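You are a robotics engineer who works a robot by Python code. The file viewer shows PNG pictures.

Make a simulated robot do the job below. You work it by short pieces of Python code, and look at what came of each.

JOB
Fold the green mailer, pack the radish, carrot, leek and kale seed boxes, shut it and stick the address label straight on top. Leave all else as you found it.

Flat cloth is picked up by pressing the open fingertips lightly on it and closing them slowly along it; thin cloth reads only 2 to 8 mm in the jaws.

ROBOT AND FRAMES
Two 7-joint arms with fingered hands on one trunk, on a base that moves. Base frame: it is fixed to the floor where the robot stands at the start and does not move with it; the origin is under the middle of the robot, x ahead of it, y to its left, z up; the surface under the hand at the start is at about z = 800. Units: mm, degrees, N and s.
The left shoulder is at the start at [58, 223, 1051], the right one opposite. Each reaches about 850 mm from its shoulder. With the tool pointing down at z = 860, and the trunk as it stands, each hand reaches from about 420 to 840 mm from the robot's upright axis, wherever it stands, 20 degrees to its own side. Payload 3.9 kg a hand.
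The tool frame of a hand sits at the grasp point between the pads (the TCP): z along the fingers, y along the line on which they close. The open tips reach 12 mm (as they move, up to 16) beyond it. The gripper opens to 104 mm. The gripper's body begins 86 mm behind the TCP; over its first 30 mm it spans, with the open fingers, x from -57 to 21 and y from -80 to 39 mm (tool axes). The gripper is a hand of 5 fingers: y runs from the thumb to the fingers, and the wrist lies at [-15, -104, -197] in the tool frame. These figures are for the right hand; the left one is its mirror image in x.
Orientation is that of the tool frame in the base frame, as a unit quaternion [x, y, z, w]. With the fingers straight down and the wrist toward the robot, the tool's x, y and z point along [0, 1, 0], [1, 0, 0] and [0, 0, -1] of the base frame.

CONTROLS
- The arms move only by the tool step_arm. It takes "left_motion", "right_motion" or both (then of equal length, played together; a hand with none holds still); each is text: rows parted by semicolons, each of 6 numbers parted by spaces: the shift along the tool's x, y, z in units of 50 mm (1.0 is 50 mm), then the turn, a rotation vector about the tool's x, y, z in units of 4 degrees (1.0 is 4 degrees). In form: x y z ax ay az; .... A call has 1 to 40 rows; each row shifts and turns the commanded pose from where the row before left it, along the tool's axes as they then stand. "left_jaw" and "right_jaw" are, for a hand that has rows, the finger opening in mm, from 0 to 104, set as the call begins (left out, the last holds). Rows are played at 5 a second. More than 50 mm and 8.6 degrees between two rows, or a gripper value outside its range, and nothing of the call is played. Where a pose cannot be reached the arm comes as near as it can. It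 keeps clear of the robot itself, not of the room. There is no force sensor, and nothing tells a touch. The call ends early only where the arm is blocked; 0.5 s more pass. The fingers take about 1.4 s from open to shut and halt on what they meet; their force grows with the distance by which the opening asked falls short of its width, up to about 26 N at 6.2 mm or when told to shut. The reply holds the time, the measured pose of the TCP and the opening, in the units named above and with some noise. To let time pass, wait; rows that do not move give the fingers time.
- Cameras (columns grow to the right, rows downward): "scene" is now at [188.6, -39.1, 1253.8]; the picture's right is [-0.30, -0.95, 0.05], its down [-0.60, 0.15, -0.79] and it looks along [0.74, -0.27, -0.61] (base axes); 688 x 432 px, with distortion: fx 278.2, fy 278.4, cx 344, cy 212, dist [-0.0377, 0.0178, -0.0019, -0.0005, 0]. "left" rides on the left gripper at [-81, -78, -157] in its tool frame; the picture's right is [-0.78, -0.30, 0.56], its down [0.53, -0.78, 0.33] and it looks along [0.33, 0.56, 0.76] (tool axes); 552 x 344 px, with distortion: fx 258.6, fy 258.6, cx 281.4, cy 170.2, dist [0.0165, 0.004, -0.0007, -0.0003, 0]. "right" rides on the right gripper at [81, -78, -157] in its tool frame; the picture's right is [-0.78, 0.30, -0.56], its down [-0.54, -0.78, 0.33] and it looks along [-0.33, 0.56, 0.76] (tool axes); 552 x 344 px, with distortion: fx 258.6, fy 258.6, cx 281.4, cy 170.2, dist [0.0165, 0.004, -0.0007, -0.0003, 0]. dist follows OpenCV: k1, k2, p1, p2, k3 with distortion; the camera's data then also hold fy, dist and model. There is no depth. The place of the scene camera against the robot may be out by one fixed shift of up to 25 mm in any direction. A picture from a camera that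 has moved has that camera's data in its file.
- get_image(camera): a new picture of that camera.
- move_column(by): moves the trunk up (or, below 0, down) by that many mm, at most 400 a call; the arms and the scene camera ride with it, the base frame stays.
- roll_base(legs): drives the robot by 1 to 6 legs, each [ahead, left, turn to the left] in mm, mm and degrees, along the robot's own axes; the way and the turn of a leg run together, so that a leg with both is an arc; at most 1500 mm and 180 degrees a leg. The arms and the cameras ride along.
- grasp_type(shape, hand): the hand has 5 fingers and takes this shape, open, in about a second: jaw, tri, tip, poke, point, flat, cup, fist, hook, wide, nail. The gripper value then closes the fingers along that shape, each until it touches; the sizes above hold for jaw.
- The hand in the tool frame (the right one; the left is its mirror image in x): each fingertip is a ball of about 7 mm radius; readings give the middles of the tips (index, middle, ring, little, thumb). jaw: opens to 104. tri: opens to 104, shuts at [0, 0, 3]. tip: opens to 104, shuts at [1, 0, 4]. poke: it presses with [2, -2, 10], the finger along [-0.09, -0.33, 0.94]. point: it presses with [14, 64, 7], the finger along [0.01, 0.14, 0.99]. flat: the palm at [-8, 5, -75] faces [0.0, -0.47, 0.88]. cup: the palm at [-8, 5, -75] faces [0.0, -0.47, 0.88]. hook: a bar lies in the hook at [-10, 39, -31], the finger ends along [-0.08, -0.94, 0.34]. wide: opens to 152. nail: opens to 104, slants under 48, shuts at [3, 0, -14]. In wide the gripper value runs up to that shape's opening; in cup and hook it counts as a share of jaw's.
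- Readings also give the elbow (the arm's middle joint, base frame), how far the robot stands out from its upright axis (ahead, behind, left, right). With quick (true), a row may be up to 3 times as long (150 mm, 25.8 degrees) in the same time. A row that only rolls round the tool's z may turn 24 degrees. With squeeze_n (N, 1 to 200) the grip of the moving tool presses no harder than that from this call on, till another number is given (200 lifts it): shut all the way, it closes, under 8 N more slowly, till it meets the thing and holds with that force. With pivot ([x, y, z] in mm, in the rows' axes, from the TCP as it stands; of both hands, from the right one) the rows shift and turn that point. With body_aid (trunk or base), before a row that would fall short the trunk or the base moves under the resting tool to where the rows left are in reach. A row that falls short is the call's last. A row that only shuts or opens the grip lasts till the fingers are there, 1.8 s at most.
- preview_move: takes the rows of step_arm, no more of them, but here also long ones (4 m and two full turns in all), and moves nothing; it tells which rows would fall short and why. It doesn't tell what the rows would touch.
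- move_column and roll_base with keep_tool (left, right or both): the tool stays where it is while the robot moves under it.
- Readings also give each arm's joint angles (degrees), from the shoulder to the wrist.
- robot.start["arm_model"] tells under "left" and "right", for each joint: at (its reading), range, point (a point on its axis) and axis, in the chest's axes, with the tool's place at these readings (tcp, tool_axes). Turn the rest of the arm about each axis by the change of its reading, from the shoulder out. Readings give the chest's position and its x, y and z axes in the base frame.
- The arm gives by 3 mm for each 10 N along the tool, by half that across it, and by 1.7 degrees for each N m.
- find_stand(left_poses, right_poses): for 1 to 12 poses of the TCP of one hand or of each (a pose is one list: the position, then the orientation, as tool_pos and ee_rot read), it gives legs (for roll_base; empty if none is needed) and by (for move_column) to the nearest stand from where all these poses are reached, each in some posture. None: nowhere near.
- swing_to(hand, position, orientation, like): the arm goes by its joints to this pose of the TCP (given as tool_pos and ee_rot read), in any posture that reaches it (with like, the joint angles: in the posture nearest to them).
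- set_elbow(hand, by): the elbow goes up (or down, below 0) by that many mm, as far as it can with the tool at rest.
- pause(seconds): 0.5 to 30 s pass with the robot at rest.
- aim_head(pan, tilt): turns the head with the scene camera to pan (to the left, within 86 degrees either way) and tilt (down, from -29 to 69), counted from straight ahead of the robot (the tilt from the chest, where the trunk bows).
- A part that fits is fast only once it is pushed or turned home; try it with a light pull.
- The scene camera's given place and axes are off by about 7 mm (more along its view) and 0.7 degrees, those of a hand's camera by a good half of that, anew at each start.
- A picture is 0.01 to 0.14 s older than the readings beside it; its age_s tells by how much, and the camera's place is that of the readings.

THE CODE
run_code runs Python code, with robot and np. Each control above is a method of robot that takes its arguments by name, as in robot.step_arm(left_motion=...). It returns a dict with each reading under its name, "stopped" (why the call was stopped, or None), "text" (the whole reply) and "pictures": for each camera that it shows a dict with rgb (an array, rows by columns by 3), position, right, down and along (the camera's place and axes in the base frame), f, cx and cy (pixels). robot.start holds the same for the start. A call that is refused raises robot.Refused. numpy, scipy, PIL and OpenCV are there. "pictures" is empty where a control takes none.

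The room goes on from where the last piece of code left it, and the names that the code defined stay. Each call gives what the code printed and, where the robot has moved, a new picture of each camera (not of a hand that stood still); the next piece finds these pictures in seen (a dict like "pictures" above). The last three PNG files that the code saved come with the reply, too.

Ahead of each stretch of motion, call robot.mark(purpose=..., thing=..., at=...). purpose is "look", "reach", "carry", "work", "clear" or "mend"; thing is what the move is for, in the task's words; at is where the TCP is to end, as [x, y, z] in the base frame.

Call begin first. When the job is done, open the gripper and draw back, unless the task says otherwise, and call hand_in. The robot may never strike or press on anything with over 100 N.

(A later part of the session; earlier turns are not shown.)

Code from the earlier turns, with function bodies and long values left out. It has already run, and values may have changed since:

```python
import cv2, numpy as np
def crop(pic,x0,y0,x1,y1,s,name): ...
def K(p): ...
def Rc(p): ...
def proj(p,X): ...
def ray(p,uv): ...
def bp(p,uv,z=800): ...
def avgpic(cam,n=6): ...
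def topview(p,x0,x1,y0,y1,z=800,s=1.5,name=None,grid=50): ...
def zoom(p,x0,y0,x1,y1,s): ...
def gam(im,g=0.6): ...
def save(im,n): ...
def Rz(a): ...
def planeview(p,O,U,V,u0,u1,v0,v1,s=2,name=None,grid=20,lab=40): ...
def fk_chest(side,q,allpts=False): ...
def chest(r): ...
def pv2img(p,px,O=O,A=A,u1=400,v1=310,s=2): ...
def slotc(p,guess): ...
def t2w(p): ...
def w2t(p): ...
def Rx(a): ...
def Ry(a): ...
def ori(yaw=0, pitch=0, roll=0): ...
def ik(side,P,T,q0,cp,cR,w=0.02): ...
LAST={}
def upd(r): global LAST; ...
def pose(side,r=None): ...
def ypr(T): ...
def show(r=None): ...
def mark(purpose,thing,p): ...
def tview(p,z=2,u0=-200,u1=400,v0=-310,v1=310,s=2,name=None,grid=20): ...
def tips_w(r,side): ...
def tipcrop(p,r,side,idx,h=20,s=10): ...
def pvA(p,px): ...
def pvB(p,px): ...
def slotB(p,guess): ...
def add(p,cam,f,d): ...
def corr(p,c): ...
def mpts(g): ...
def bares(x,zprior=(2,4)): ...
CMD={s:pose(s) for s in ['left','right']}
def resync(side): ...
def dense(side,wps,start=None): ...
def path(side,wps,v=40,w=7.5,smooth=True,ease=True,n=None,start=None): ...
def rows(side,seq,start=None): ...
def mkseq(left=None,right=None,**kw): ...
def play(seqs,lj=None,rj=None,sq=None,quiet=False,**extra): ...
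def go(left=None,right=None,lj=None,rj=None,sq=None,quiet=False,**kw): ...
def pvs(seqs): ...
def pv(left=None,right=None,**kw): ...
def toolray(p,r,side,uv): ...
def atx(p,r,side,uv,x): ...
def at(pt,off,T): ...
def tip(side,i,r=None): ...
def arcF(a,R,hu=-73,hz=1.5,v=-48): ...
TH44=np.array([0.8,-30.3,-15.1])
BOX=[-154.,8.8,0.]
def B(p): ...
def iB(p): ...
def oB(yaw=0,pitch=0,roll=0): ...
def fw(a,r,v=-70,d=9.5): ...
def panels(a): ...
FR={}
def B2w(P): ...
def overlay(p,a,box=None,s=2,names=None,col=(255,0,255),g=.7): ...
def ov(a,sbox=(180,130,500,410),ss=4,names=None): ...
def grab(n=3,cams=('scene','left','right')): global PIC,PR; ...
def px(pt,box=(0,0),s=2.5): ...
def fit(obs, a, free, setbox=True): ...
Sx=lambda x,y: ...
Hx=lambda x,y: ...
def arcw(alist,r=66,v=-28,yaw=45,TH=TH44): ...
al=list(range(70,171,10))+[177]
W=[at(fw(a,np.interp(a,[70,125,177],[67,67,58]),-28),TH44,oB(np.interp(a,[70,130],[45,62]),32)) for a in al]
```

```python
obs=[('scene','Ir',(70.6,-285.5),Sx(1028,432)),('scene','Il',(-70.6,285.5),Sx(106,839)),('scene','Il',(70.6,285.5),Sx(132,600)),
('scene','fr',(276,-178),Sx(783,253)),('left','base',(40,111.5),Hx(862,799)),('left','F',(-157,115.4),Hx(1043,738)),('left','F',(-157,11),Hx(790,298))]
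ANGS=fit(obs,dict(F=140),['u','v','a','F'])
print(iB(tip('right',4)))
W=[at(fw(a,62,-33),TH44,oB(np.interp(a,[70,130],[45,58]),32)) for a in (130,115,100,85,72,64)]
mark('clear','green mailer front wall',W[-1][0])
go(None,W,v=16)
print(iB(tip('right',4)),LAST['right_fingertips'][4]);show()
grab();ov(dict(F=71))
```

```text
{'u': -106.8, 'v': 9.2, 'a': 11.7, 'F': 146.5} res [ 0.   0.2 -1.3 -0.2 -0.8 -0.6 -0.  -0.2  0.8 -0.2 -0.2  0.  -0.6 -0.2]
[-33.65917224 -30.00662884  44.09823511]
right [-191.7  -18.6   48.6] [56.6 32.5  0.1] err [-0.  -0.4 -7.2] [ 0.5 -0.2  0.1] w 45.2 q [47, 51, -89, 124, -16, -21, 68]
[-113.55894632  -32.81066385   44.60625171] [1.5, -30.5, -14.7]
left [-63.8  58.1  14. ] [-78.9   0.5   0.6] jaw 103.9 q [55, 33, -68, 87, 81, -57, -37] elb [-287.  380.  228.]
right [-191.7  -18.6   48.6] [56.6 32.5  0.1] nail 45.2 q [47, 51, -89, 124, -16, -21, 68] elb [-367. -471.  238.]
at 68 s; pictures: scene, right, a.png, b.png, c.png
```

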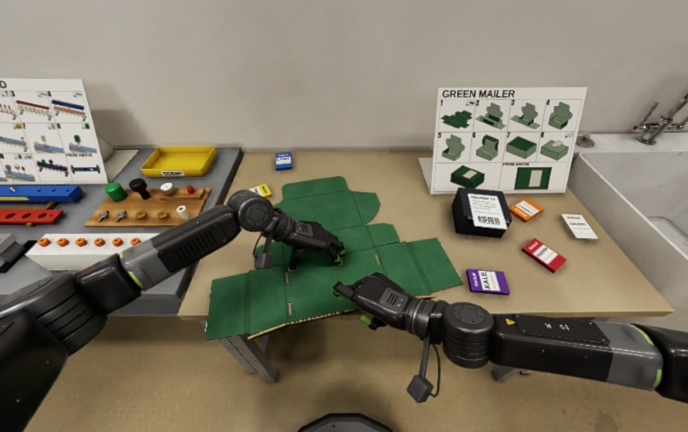

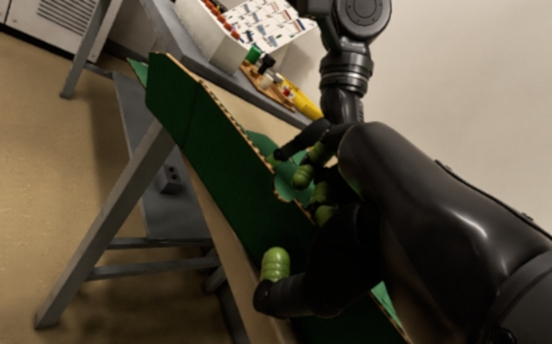

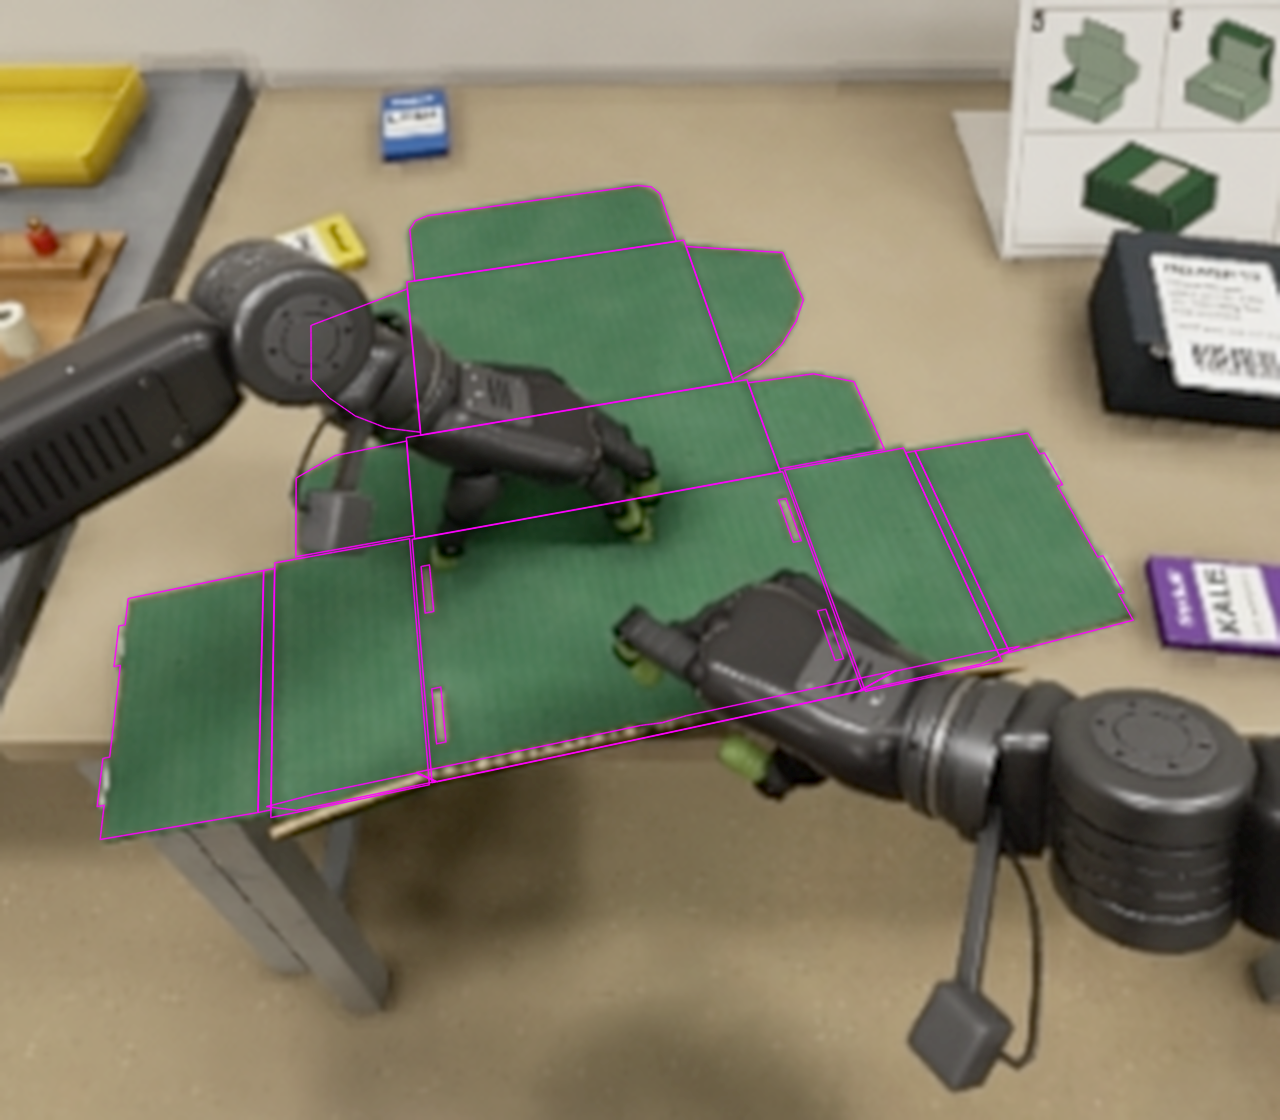

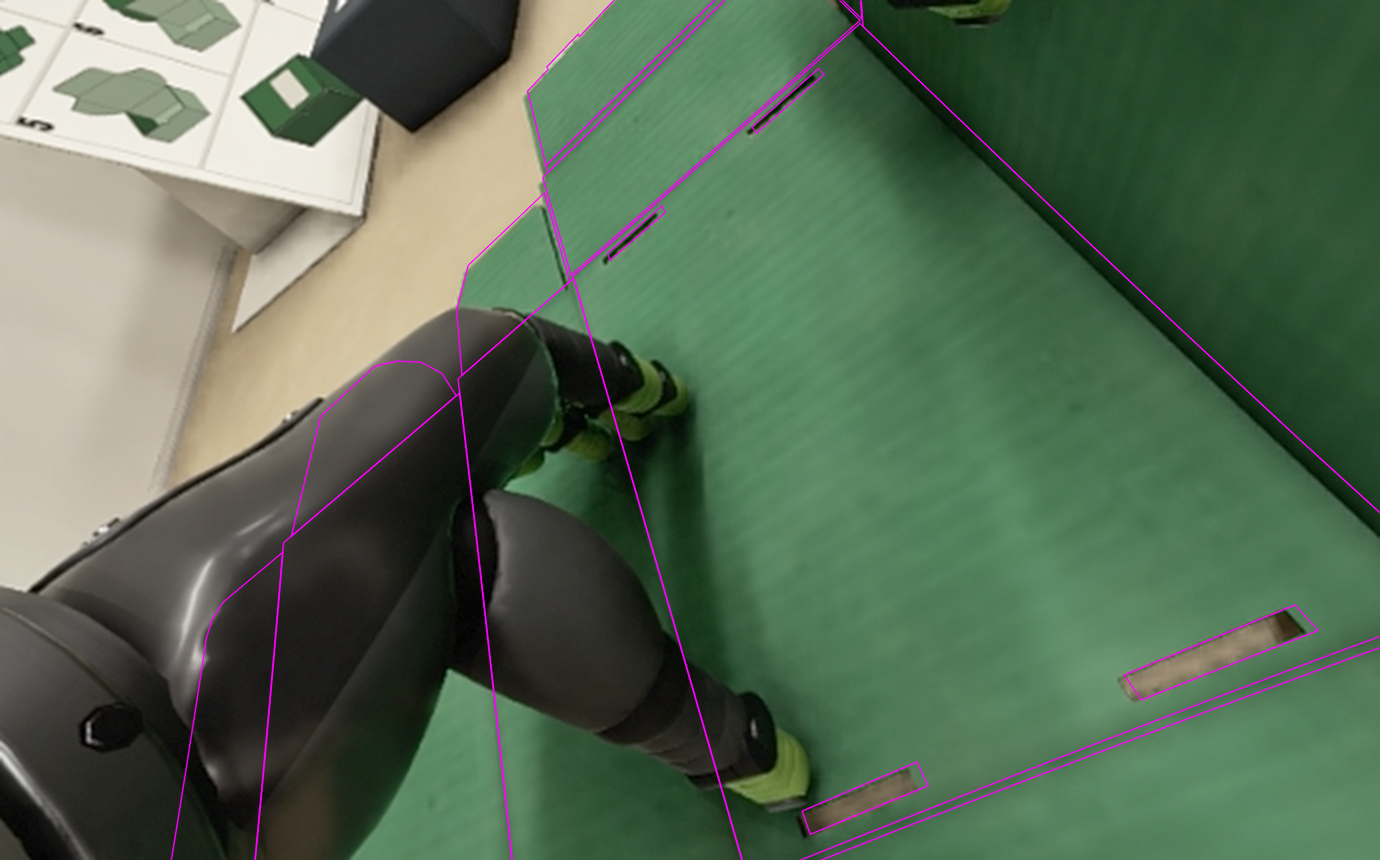

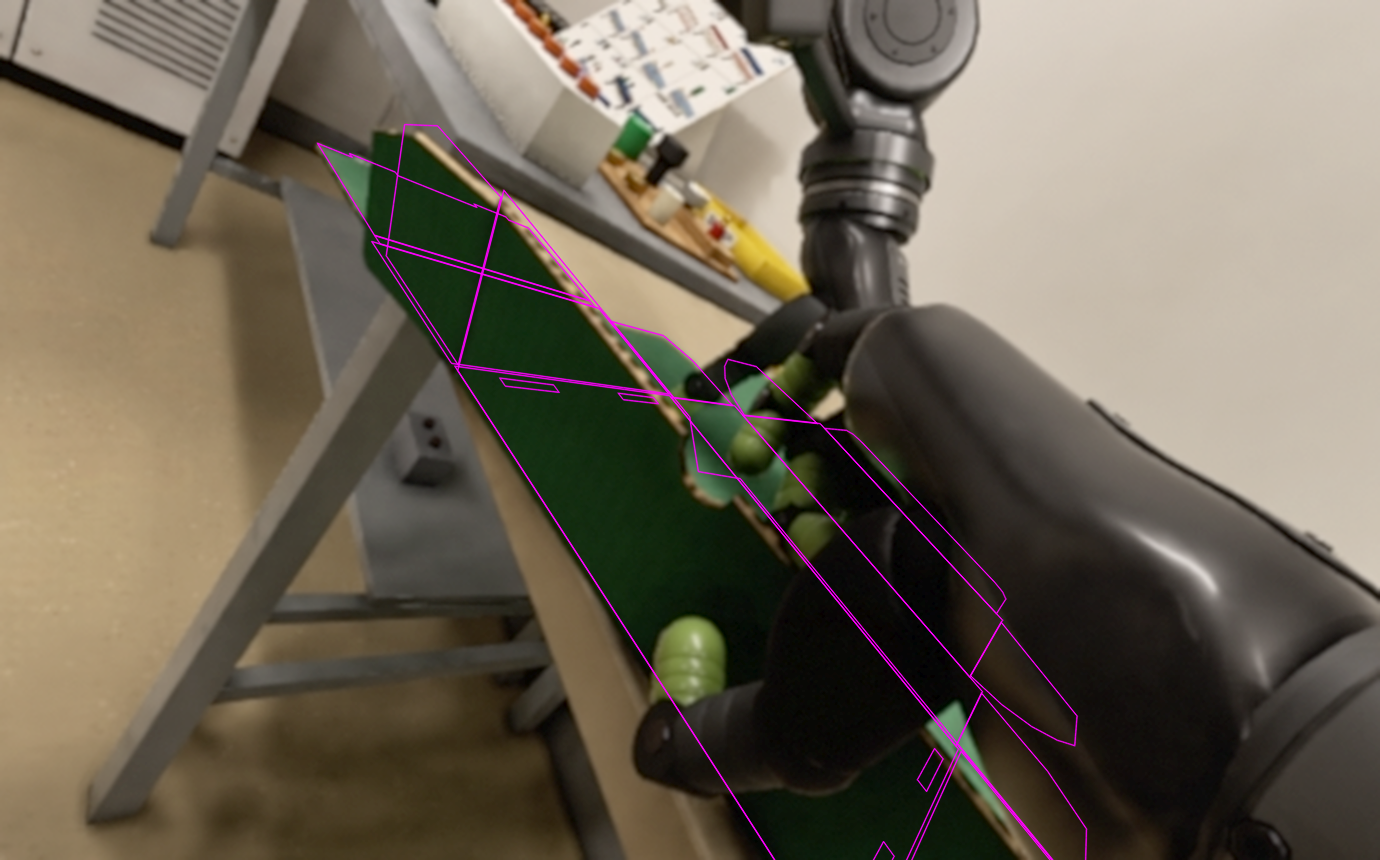

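```python
resync('right')
def PT(a,pn,pt):
    panels(a);R,t=FR[pn];return B(R@np.array(pt,float)+t)
def earF(phi,s,a=47,b=55,d=9.5,F0=70):
    n='l' if s>0 else 'r'
    F=F0+(75/231)*(max(phi,0)/2)*(a/b)*np.cos(np.radians(phi))
    return PT({'F':F,'eF'+n:phi},'eF'+n,(-76.5-a,s*(116+b),-d))
ph=[-10,10,30,50,70,90,110,130,146]
W0=[at(PT(dict(F=70),'F',(-76.5-50,-110,-24)),TH44,oB(42,34)),at(earF(-10,-1,d=17),TH44,oB(40,35))]
W1=[at(earF(p,-1),TH44,oB(np.interp(p,[-10,146],[40,92]),35)) for p in ph]
for p in ph: print(p,iB(earF(p,-1)).round())
pv(None,W0+W1,v=20)
```

```text
-10 [-110. -169.   39.]
10 [ -91. -172.   46.]
30 [ -71. -168.   52.]
50 [ -54. -159.   56.]
70 [ -44. -144.   60.]
90 [ -41. -126.   64.]
110 [ -47. -106.   67.]
130 [-60. -88.  67.]
146 [-74. -76.  62.]
17 rows: every row is in reach
right fingertips at the last pose, as now bent (base frame): [[449.0, -58.0, 896.0], [456.0, -105.0, 904.0], [471.0, -113.0, 909.0], [483.0, -119.0, 914.0], [446.0, -107.0, 863.0]]
at 68 s; pictures: scene
```

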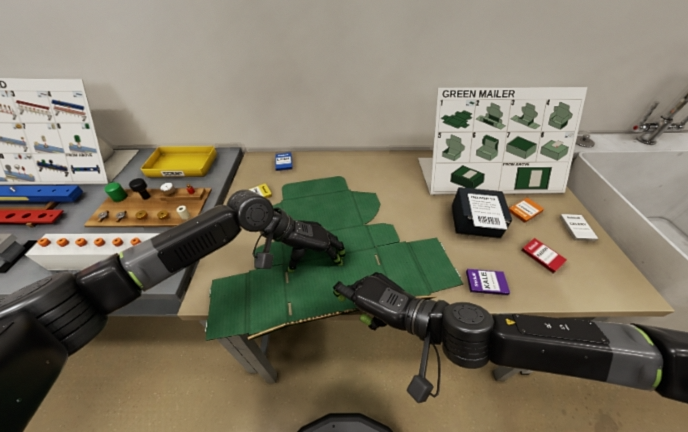

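```python
mark('work','green mailer right front ear',W1[-1][0])
play({'right':path('right',W0,v=30,ease=False)+path('right',W1,v=15,start=W0[-1])})
print(iB(tip('right',4)),LAST['right_fingertips'][4]);show()
grab();ov(dict(F=56,eFr=146,eFl=-10))
```

```text
right [-169.4  -47.2   68.9] [103.5  35.2   0.2] err [ 1.4 -0.   1.6] [ 0.1  0.2 -0. ] w 44.7 q [55, 44, -78, 91, -39, 54, 87]
[-73.1015958  -75.96563932  63.35793823] [1.5, -30.5, -14.7]
left [-62.4  60.   13.9] [-78.9   0.5   0.6] jaw 103.9 q [55, 33, -68, 86, 81, -57, -37] elb [-287.  380.  228.]
right [-169.4  -47.2   68.9] [103.5  35.2   0.2] nail 44.7 q [55, 44, -78, 91, -39, 54, 87] elb [-321. -440.  248.]
at 72 s; pictures: scene, right, a.png, b.png, c.png
```

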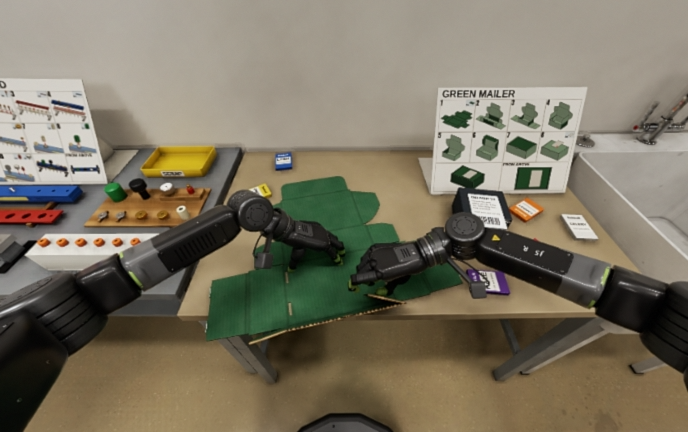

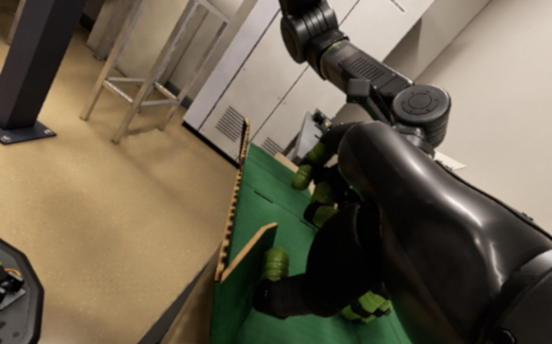

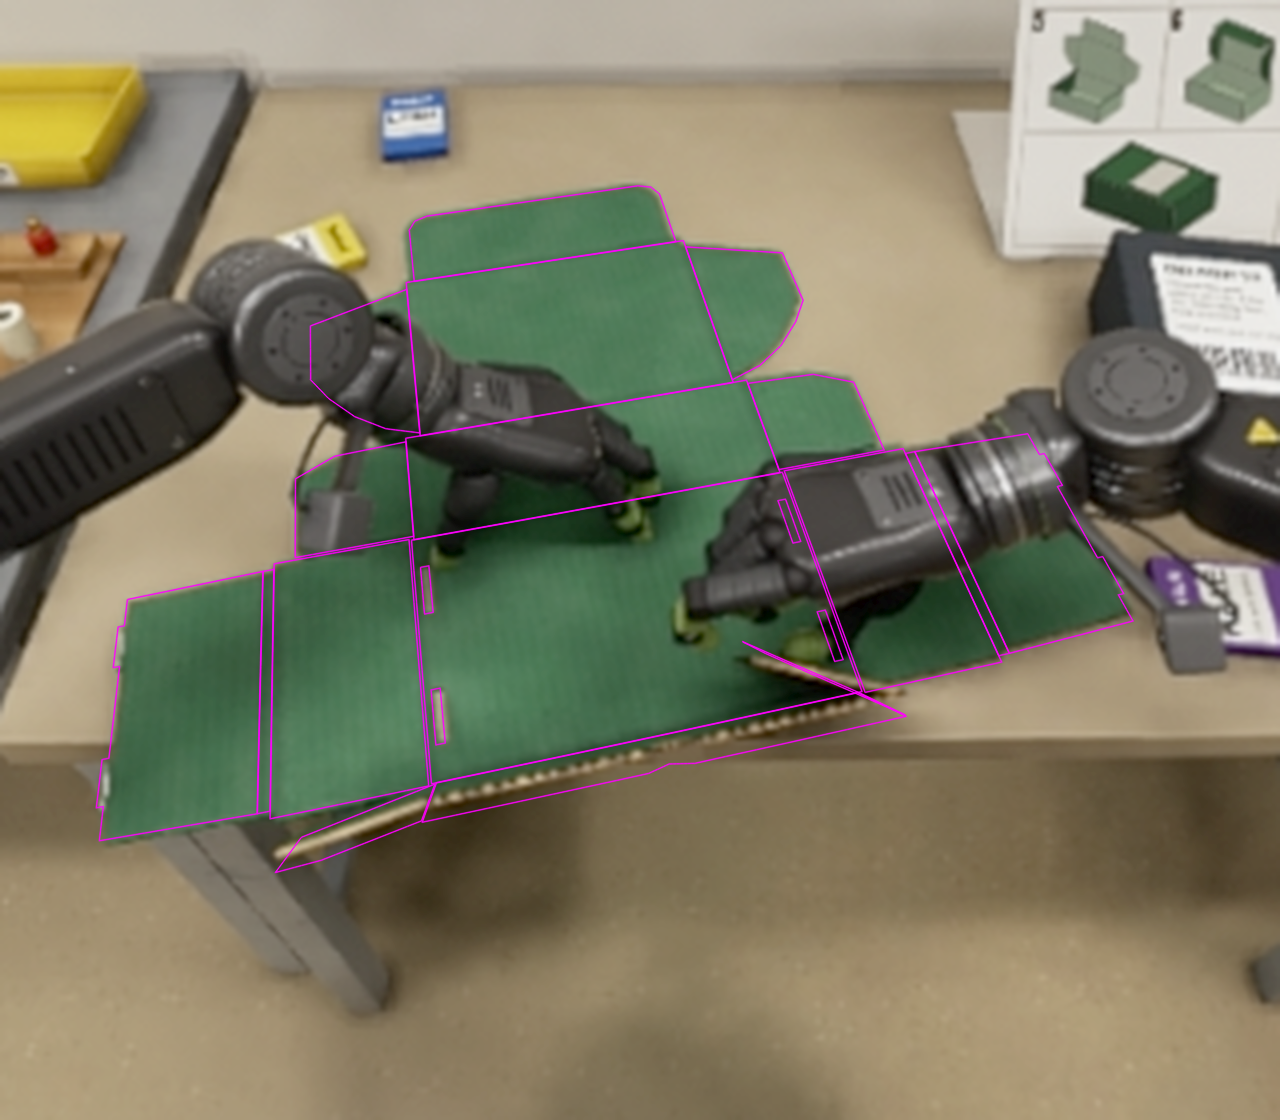

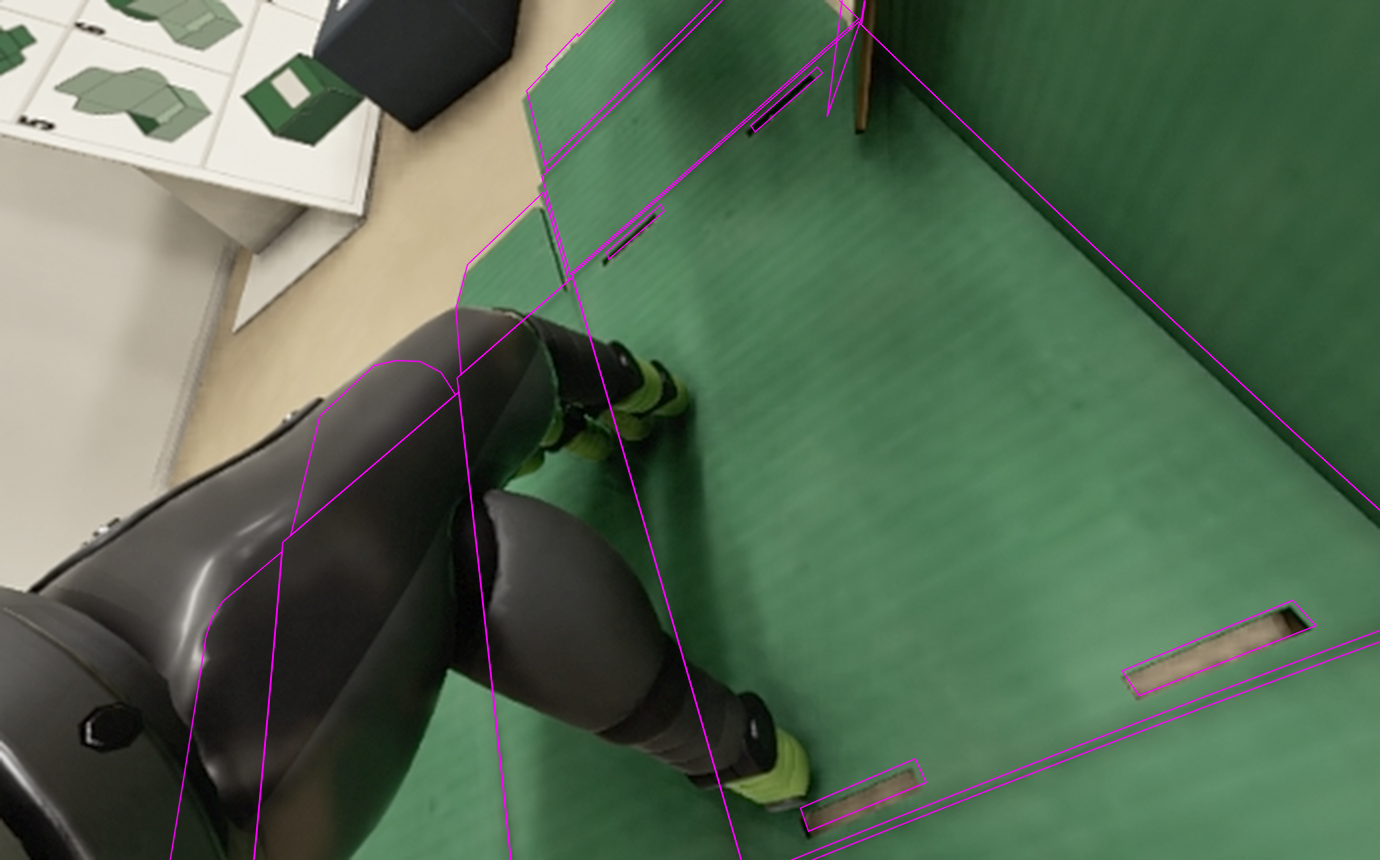

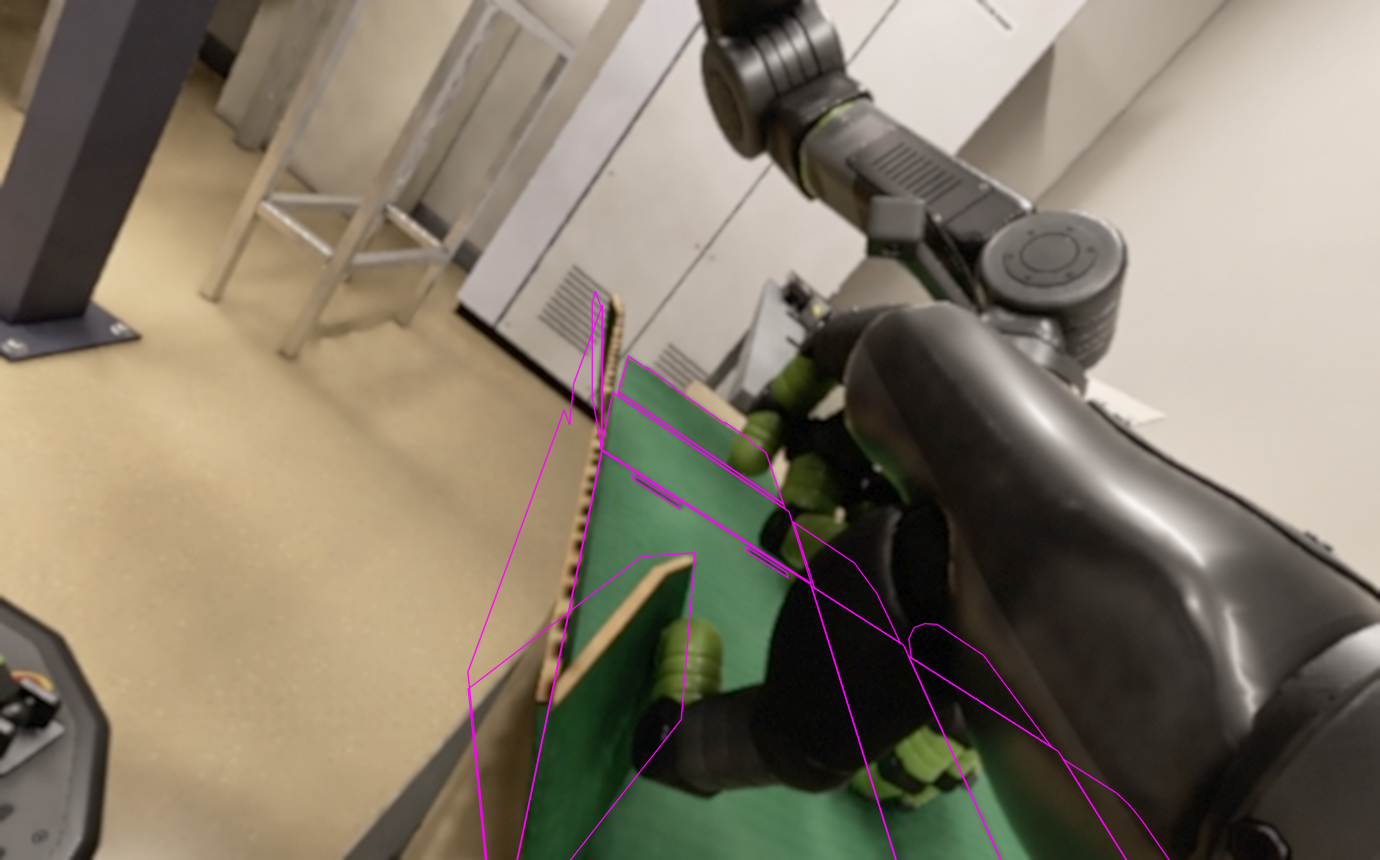

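```python
ANGS=fit([('right','F',(-157,-115.4),Hx(541,699)),('right','eFr',(-139,-187),Hx(692,556)),('scene','F',(-157,115.4),Sx(434,801)),('scene','eFr',(-139,-187),Sx(750,660))],dict(F=60,eFr=150),['F','eFr'],False)
Rw=[at(earF(125,-1)+[0,0,2],TH44,oB(85,35)),at(earF(95,-1)+[0,0,8],TH44,oB(75,33)),at(earF(70,-1,d=14)+[0,0,30],TH44,oB(62,25)),(B([-25,-75,135]),oB(45,10))]
Lw=[(CMD['left'][0]+[0,0,1],None),(CMD['left'][0]+[0,0,2],None),(CMD['left'][0]+[0,2,25],None),(B([30,150,45]),oB(-75,10))]
mark('clear','green mailer right front ear',Rw[-1][0])
sr=path('right',Rw,v=22);sl=[CMD['left']]*4+path('left',Lw[2:],n=len(sr)-4,v=30)
play({'left':sl,'right':sr})
upd(robot.grasp_type(shape='jaw',hand='right'));upd(robot.grasp_type(shape='nail',hand='left'));show()
grab();ov(dict(F=70,eFr=76,eFl=-10))
```

```text
{'F': 64.2, 'eFr': 154.4} res [-0.1 -9.1 -0.5  0.  -4.  -1.4  0.8 -1.3]
left [-106.   164.2   47.1] [-63.   11.3   0.3] err [1.8 2.  2.1] [-1.1 -0.8  0.4] w 103.7 q [43, 58, -59, 107, 86, -41, -31]
right [-116.2  -70.5  135.1] [56.8 10.   0.2] err [-0.1 -1.3  0.1] [0.1 0.2 0.1] w 44.4 q [123, 31, -147, 119, 1, -10, 108]
left [-106.1  164.5   47. ] [-63.   11.3   0.3] nail 101.9 q [43, 58, -59, 107, 86, -41, -31] elb [-389.  491.  256.]
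right [-116.2  -70.4  135.2] [56.8 10.   0.2] jaw 95.4 q [123, 31, -147, 119, 1, -10, 108] elb [-273. -388.  524.]
at 83 s; pictures: scene, right, left, a.png, b.png, c.png
```

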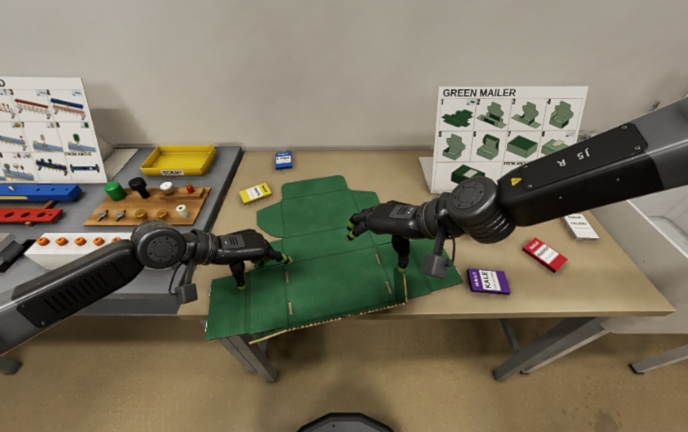

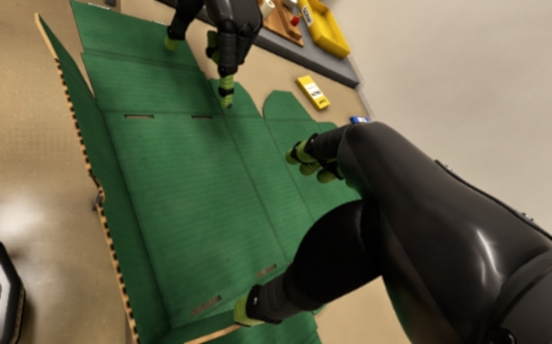

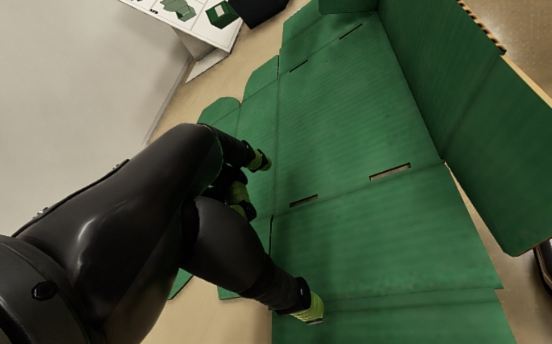

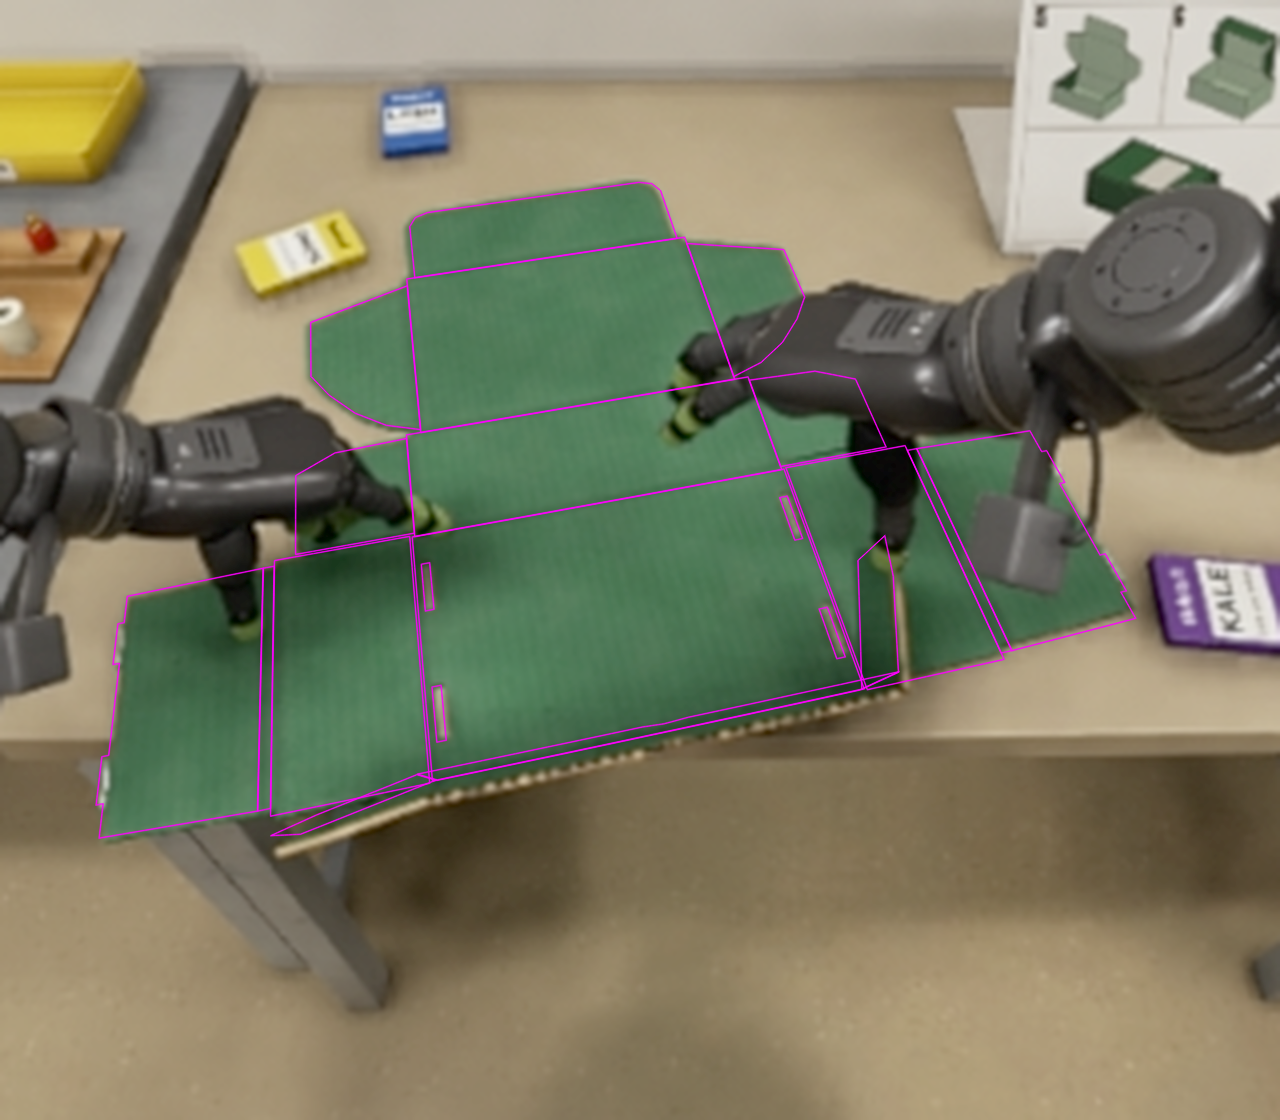

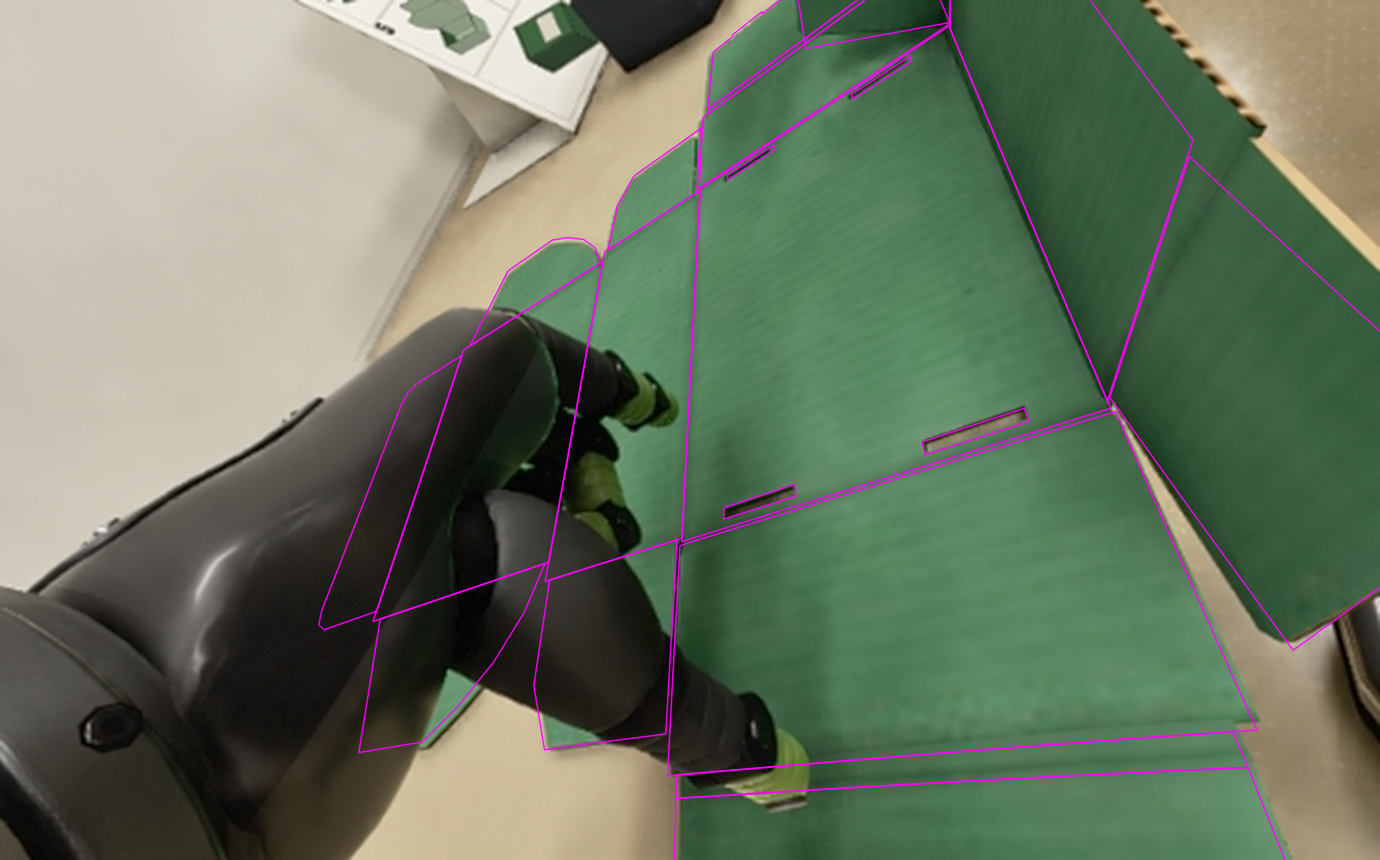

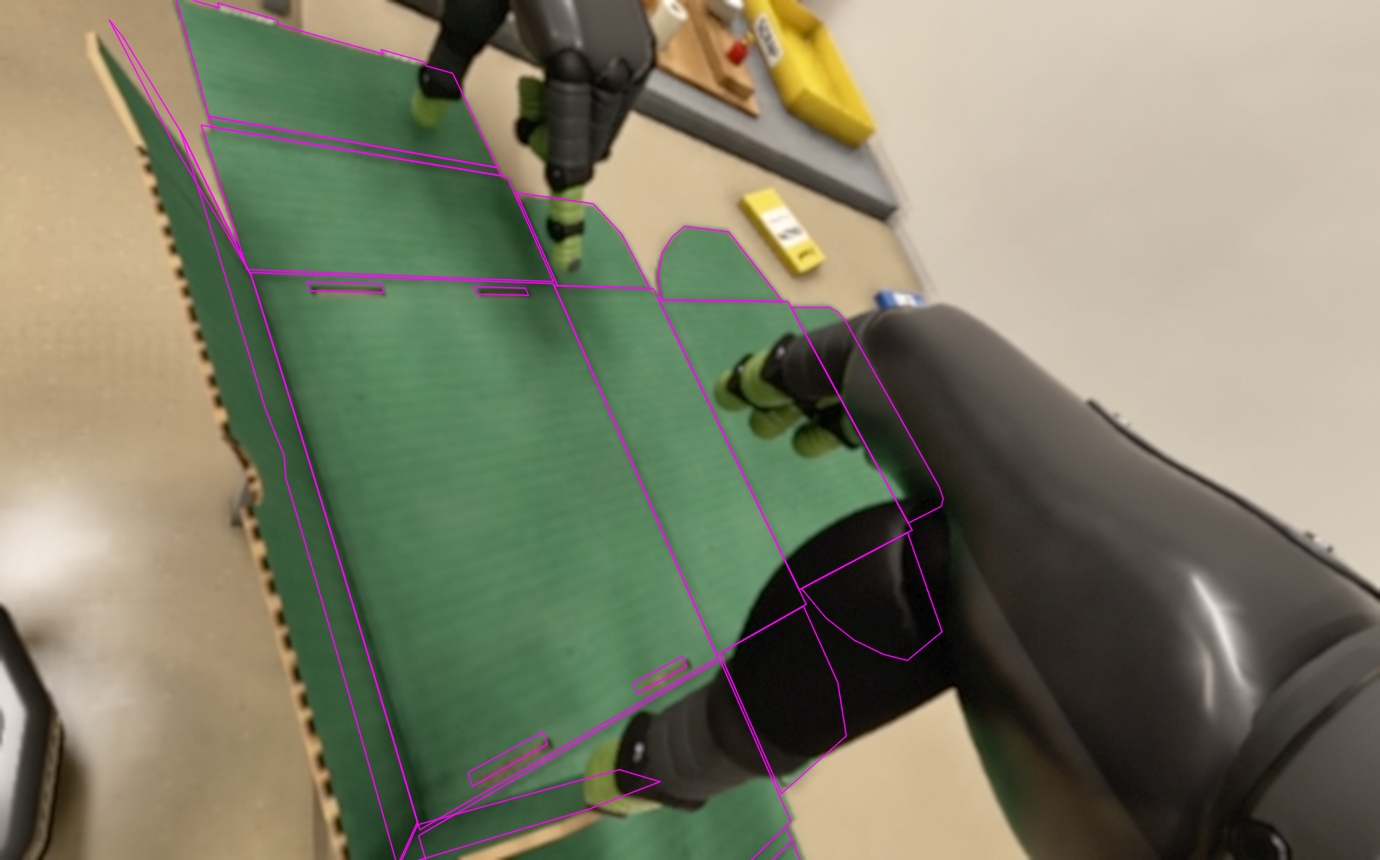

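```python
ANGS=fit([('left','F',(-157,115.4),Hx(1266,128)),('scene','F',(-157,115.4),Sx(434,800)),('scene','F',(-157,-115.4),Sx(903,692)),('left','eFr',(-79,-187),Hx(805,35)),('right','eFl',(-139,187),Hx(91,36))],dict(F=63,eFr=72,eFl=-10),['F','eFr','eFl'],False)
mark('reach','green mailer',B([-18,-41,20]))
r=upd(robot.set_elbow(hand='right',by=-270));show();print(CMD['right'][0],LAST['right_fingertips'],LAST['left_fingertips'])
```

```text
{'F': 61.9, 'eFr': 81.6, 'eFl': -7.6} res [-0.2 -0.7 -3.4  0.   0.4  0.9 -1.  -0.1 -0.3 -5. ]
left [-106.2  164.1   47.1] [-63.   11.3   0.3] nail 101.9 q [42, 58, -59, 107, 86, -41, -31] elb [-389.  489.  257.]
right [-115.6  -71.3  135.7] [56.8  9.9  0.1] jaw 95.4 q [64, 49, -73, 119, 64, -49, 13] elb [-316. -461.  291.]
[-116.10223723  -69.29272429  135.        ] [[5.8, 58.8, 2.8], [-10.9, 58.6, 3.6], [-27.5, 59.1, 0.6], [-43.4, 57.4, -19.1], [-0.3, -59.1, 0.4]] [[-1.0, 56.1, 2.3], [9.2, -2.8, -47.4], [24.9, -8.5, -54.9], [35.9, -8.3, -61.6], [0.6, -59.1, 1.8]]
at 86 s; pictures: scene
```

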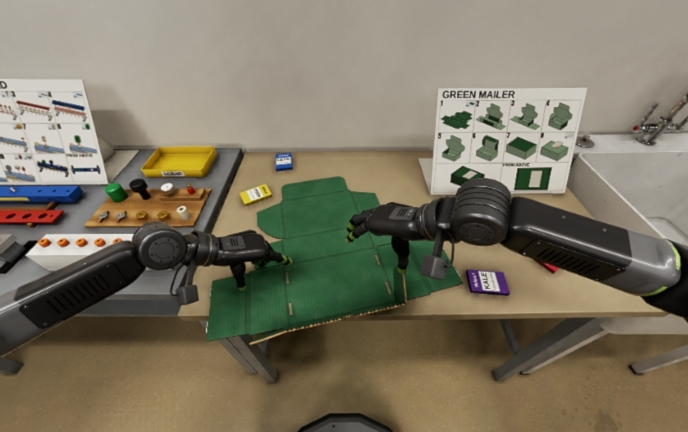

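```python
TH44L=np.array([-0.8,-30.3,-15.1]);JT=np.array([-0.3,-59.1,1.2])
TLp=oB(-62,15)
Lw=[at(B([20,195,20]),TH44L,TLp),at(B([20,195,14]),TH44L,TLp)]
Rw=[at(B([-58,-80,100]),JT,oB(38,3)),at(B([-62,-75,40]),JT,oB(35,0)),at(B([-64,-75,18]),JT,oB(35,0))]
mark('reach','green mailer',Rw[-1][0])
go(Lw,Rw,lj=44,rj=104,v=25)
print(LAST['left_fingertips'][4],iB(tip('left',4)),iB(tip('right',4)),iB(tip('right',1)))
go([at(B([20,195,8.3]),TH44L,TLp)],None,v=4)
piv=B([20,195,0]);B0=list(BOX);Rw=[]
for k in np.linspace(0,1,6):
    BOX[2]=B0[2]*(1-k);c=piv-Rz(BOX[2])@np.array([20,195,0]);BOX[0],BOX[1]=c[0],c[1]
    Rw.append(at(B([-74,-75,18]),JT,oB(35,0)))
mark('carry','green mailer',Rw[-1][0])
go(None,Rw,v=13)
print(BOX);grab();ov(dict(F=62,eFr=78,eFl=-8))
```

```text
left [-101.4  179.2    8.9] [-50.   16.2   0. ] err [3.5 0.  1.6] [-0.9 -0.7  0.4] w 44.6 q [33, 60, -58, 107, 72, -26, -16]
right [-115.6  -33.5   19.9] [46.8  0.1  0.3] err [-1.7  0.5  0.7] [0.3 0.2 0.1] w 95.4 q [56, 35, -79, 108, 43, -55, 29]
[-0.5, -30.3, -14.8] [ 23.46081424 194.39111389  14.68110102] [-65.42508929 -74.2666204   19.41486272] [ 36.91126744 -15.15992654  16.32312644]
left [-100.8  177.1    5.5] [-50.   16.2   0. ] err [ 4.  -2.1  3.9] [-0.9 -0.7  0.4] w 44.6 q [33, 60, -58, 106, 72, -25, -17]
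right [-171.5  -32.5   20.2] [35.   0.2  0.1] err [ 0.9 -0.9  1. ] [ 0.2 -0.1 -0. ] w 96.6 q [49, 35, -78, 121, 26, -69, 49]
[np.float64(-146.64949907401135), np.float64(9.228308300545507), np.float64(0.0)]
at 93 s; pictures: scene, right, left, a.png, b.png, c.png
```

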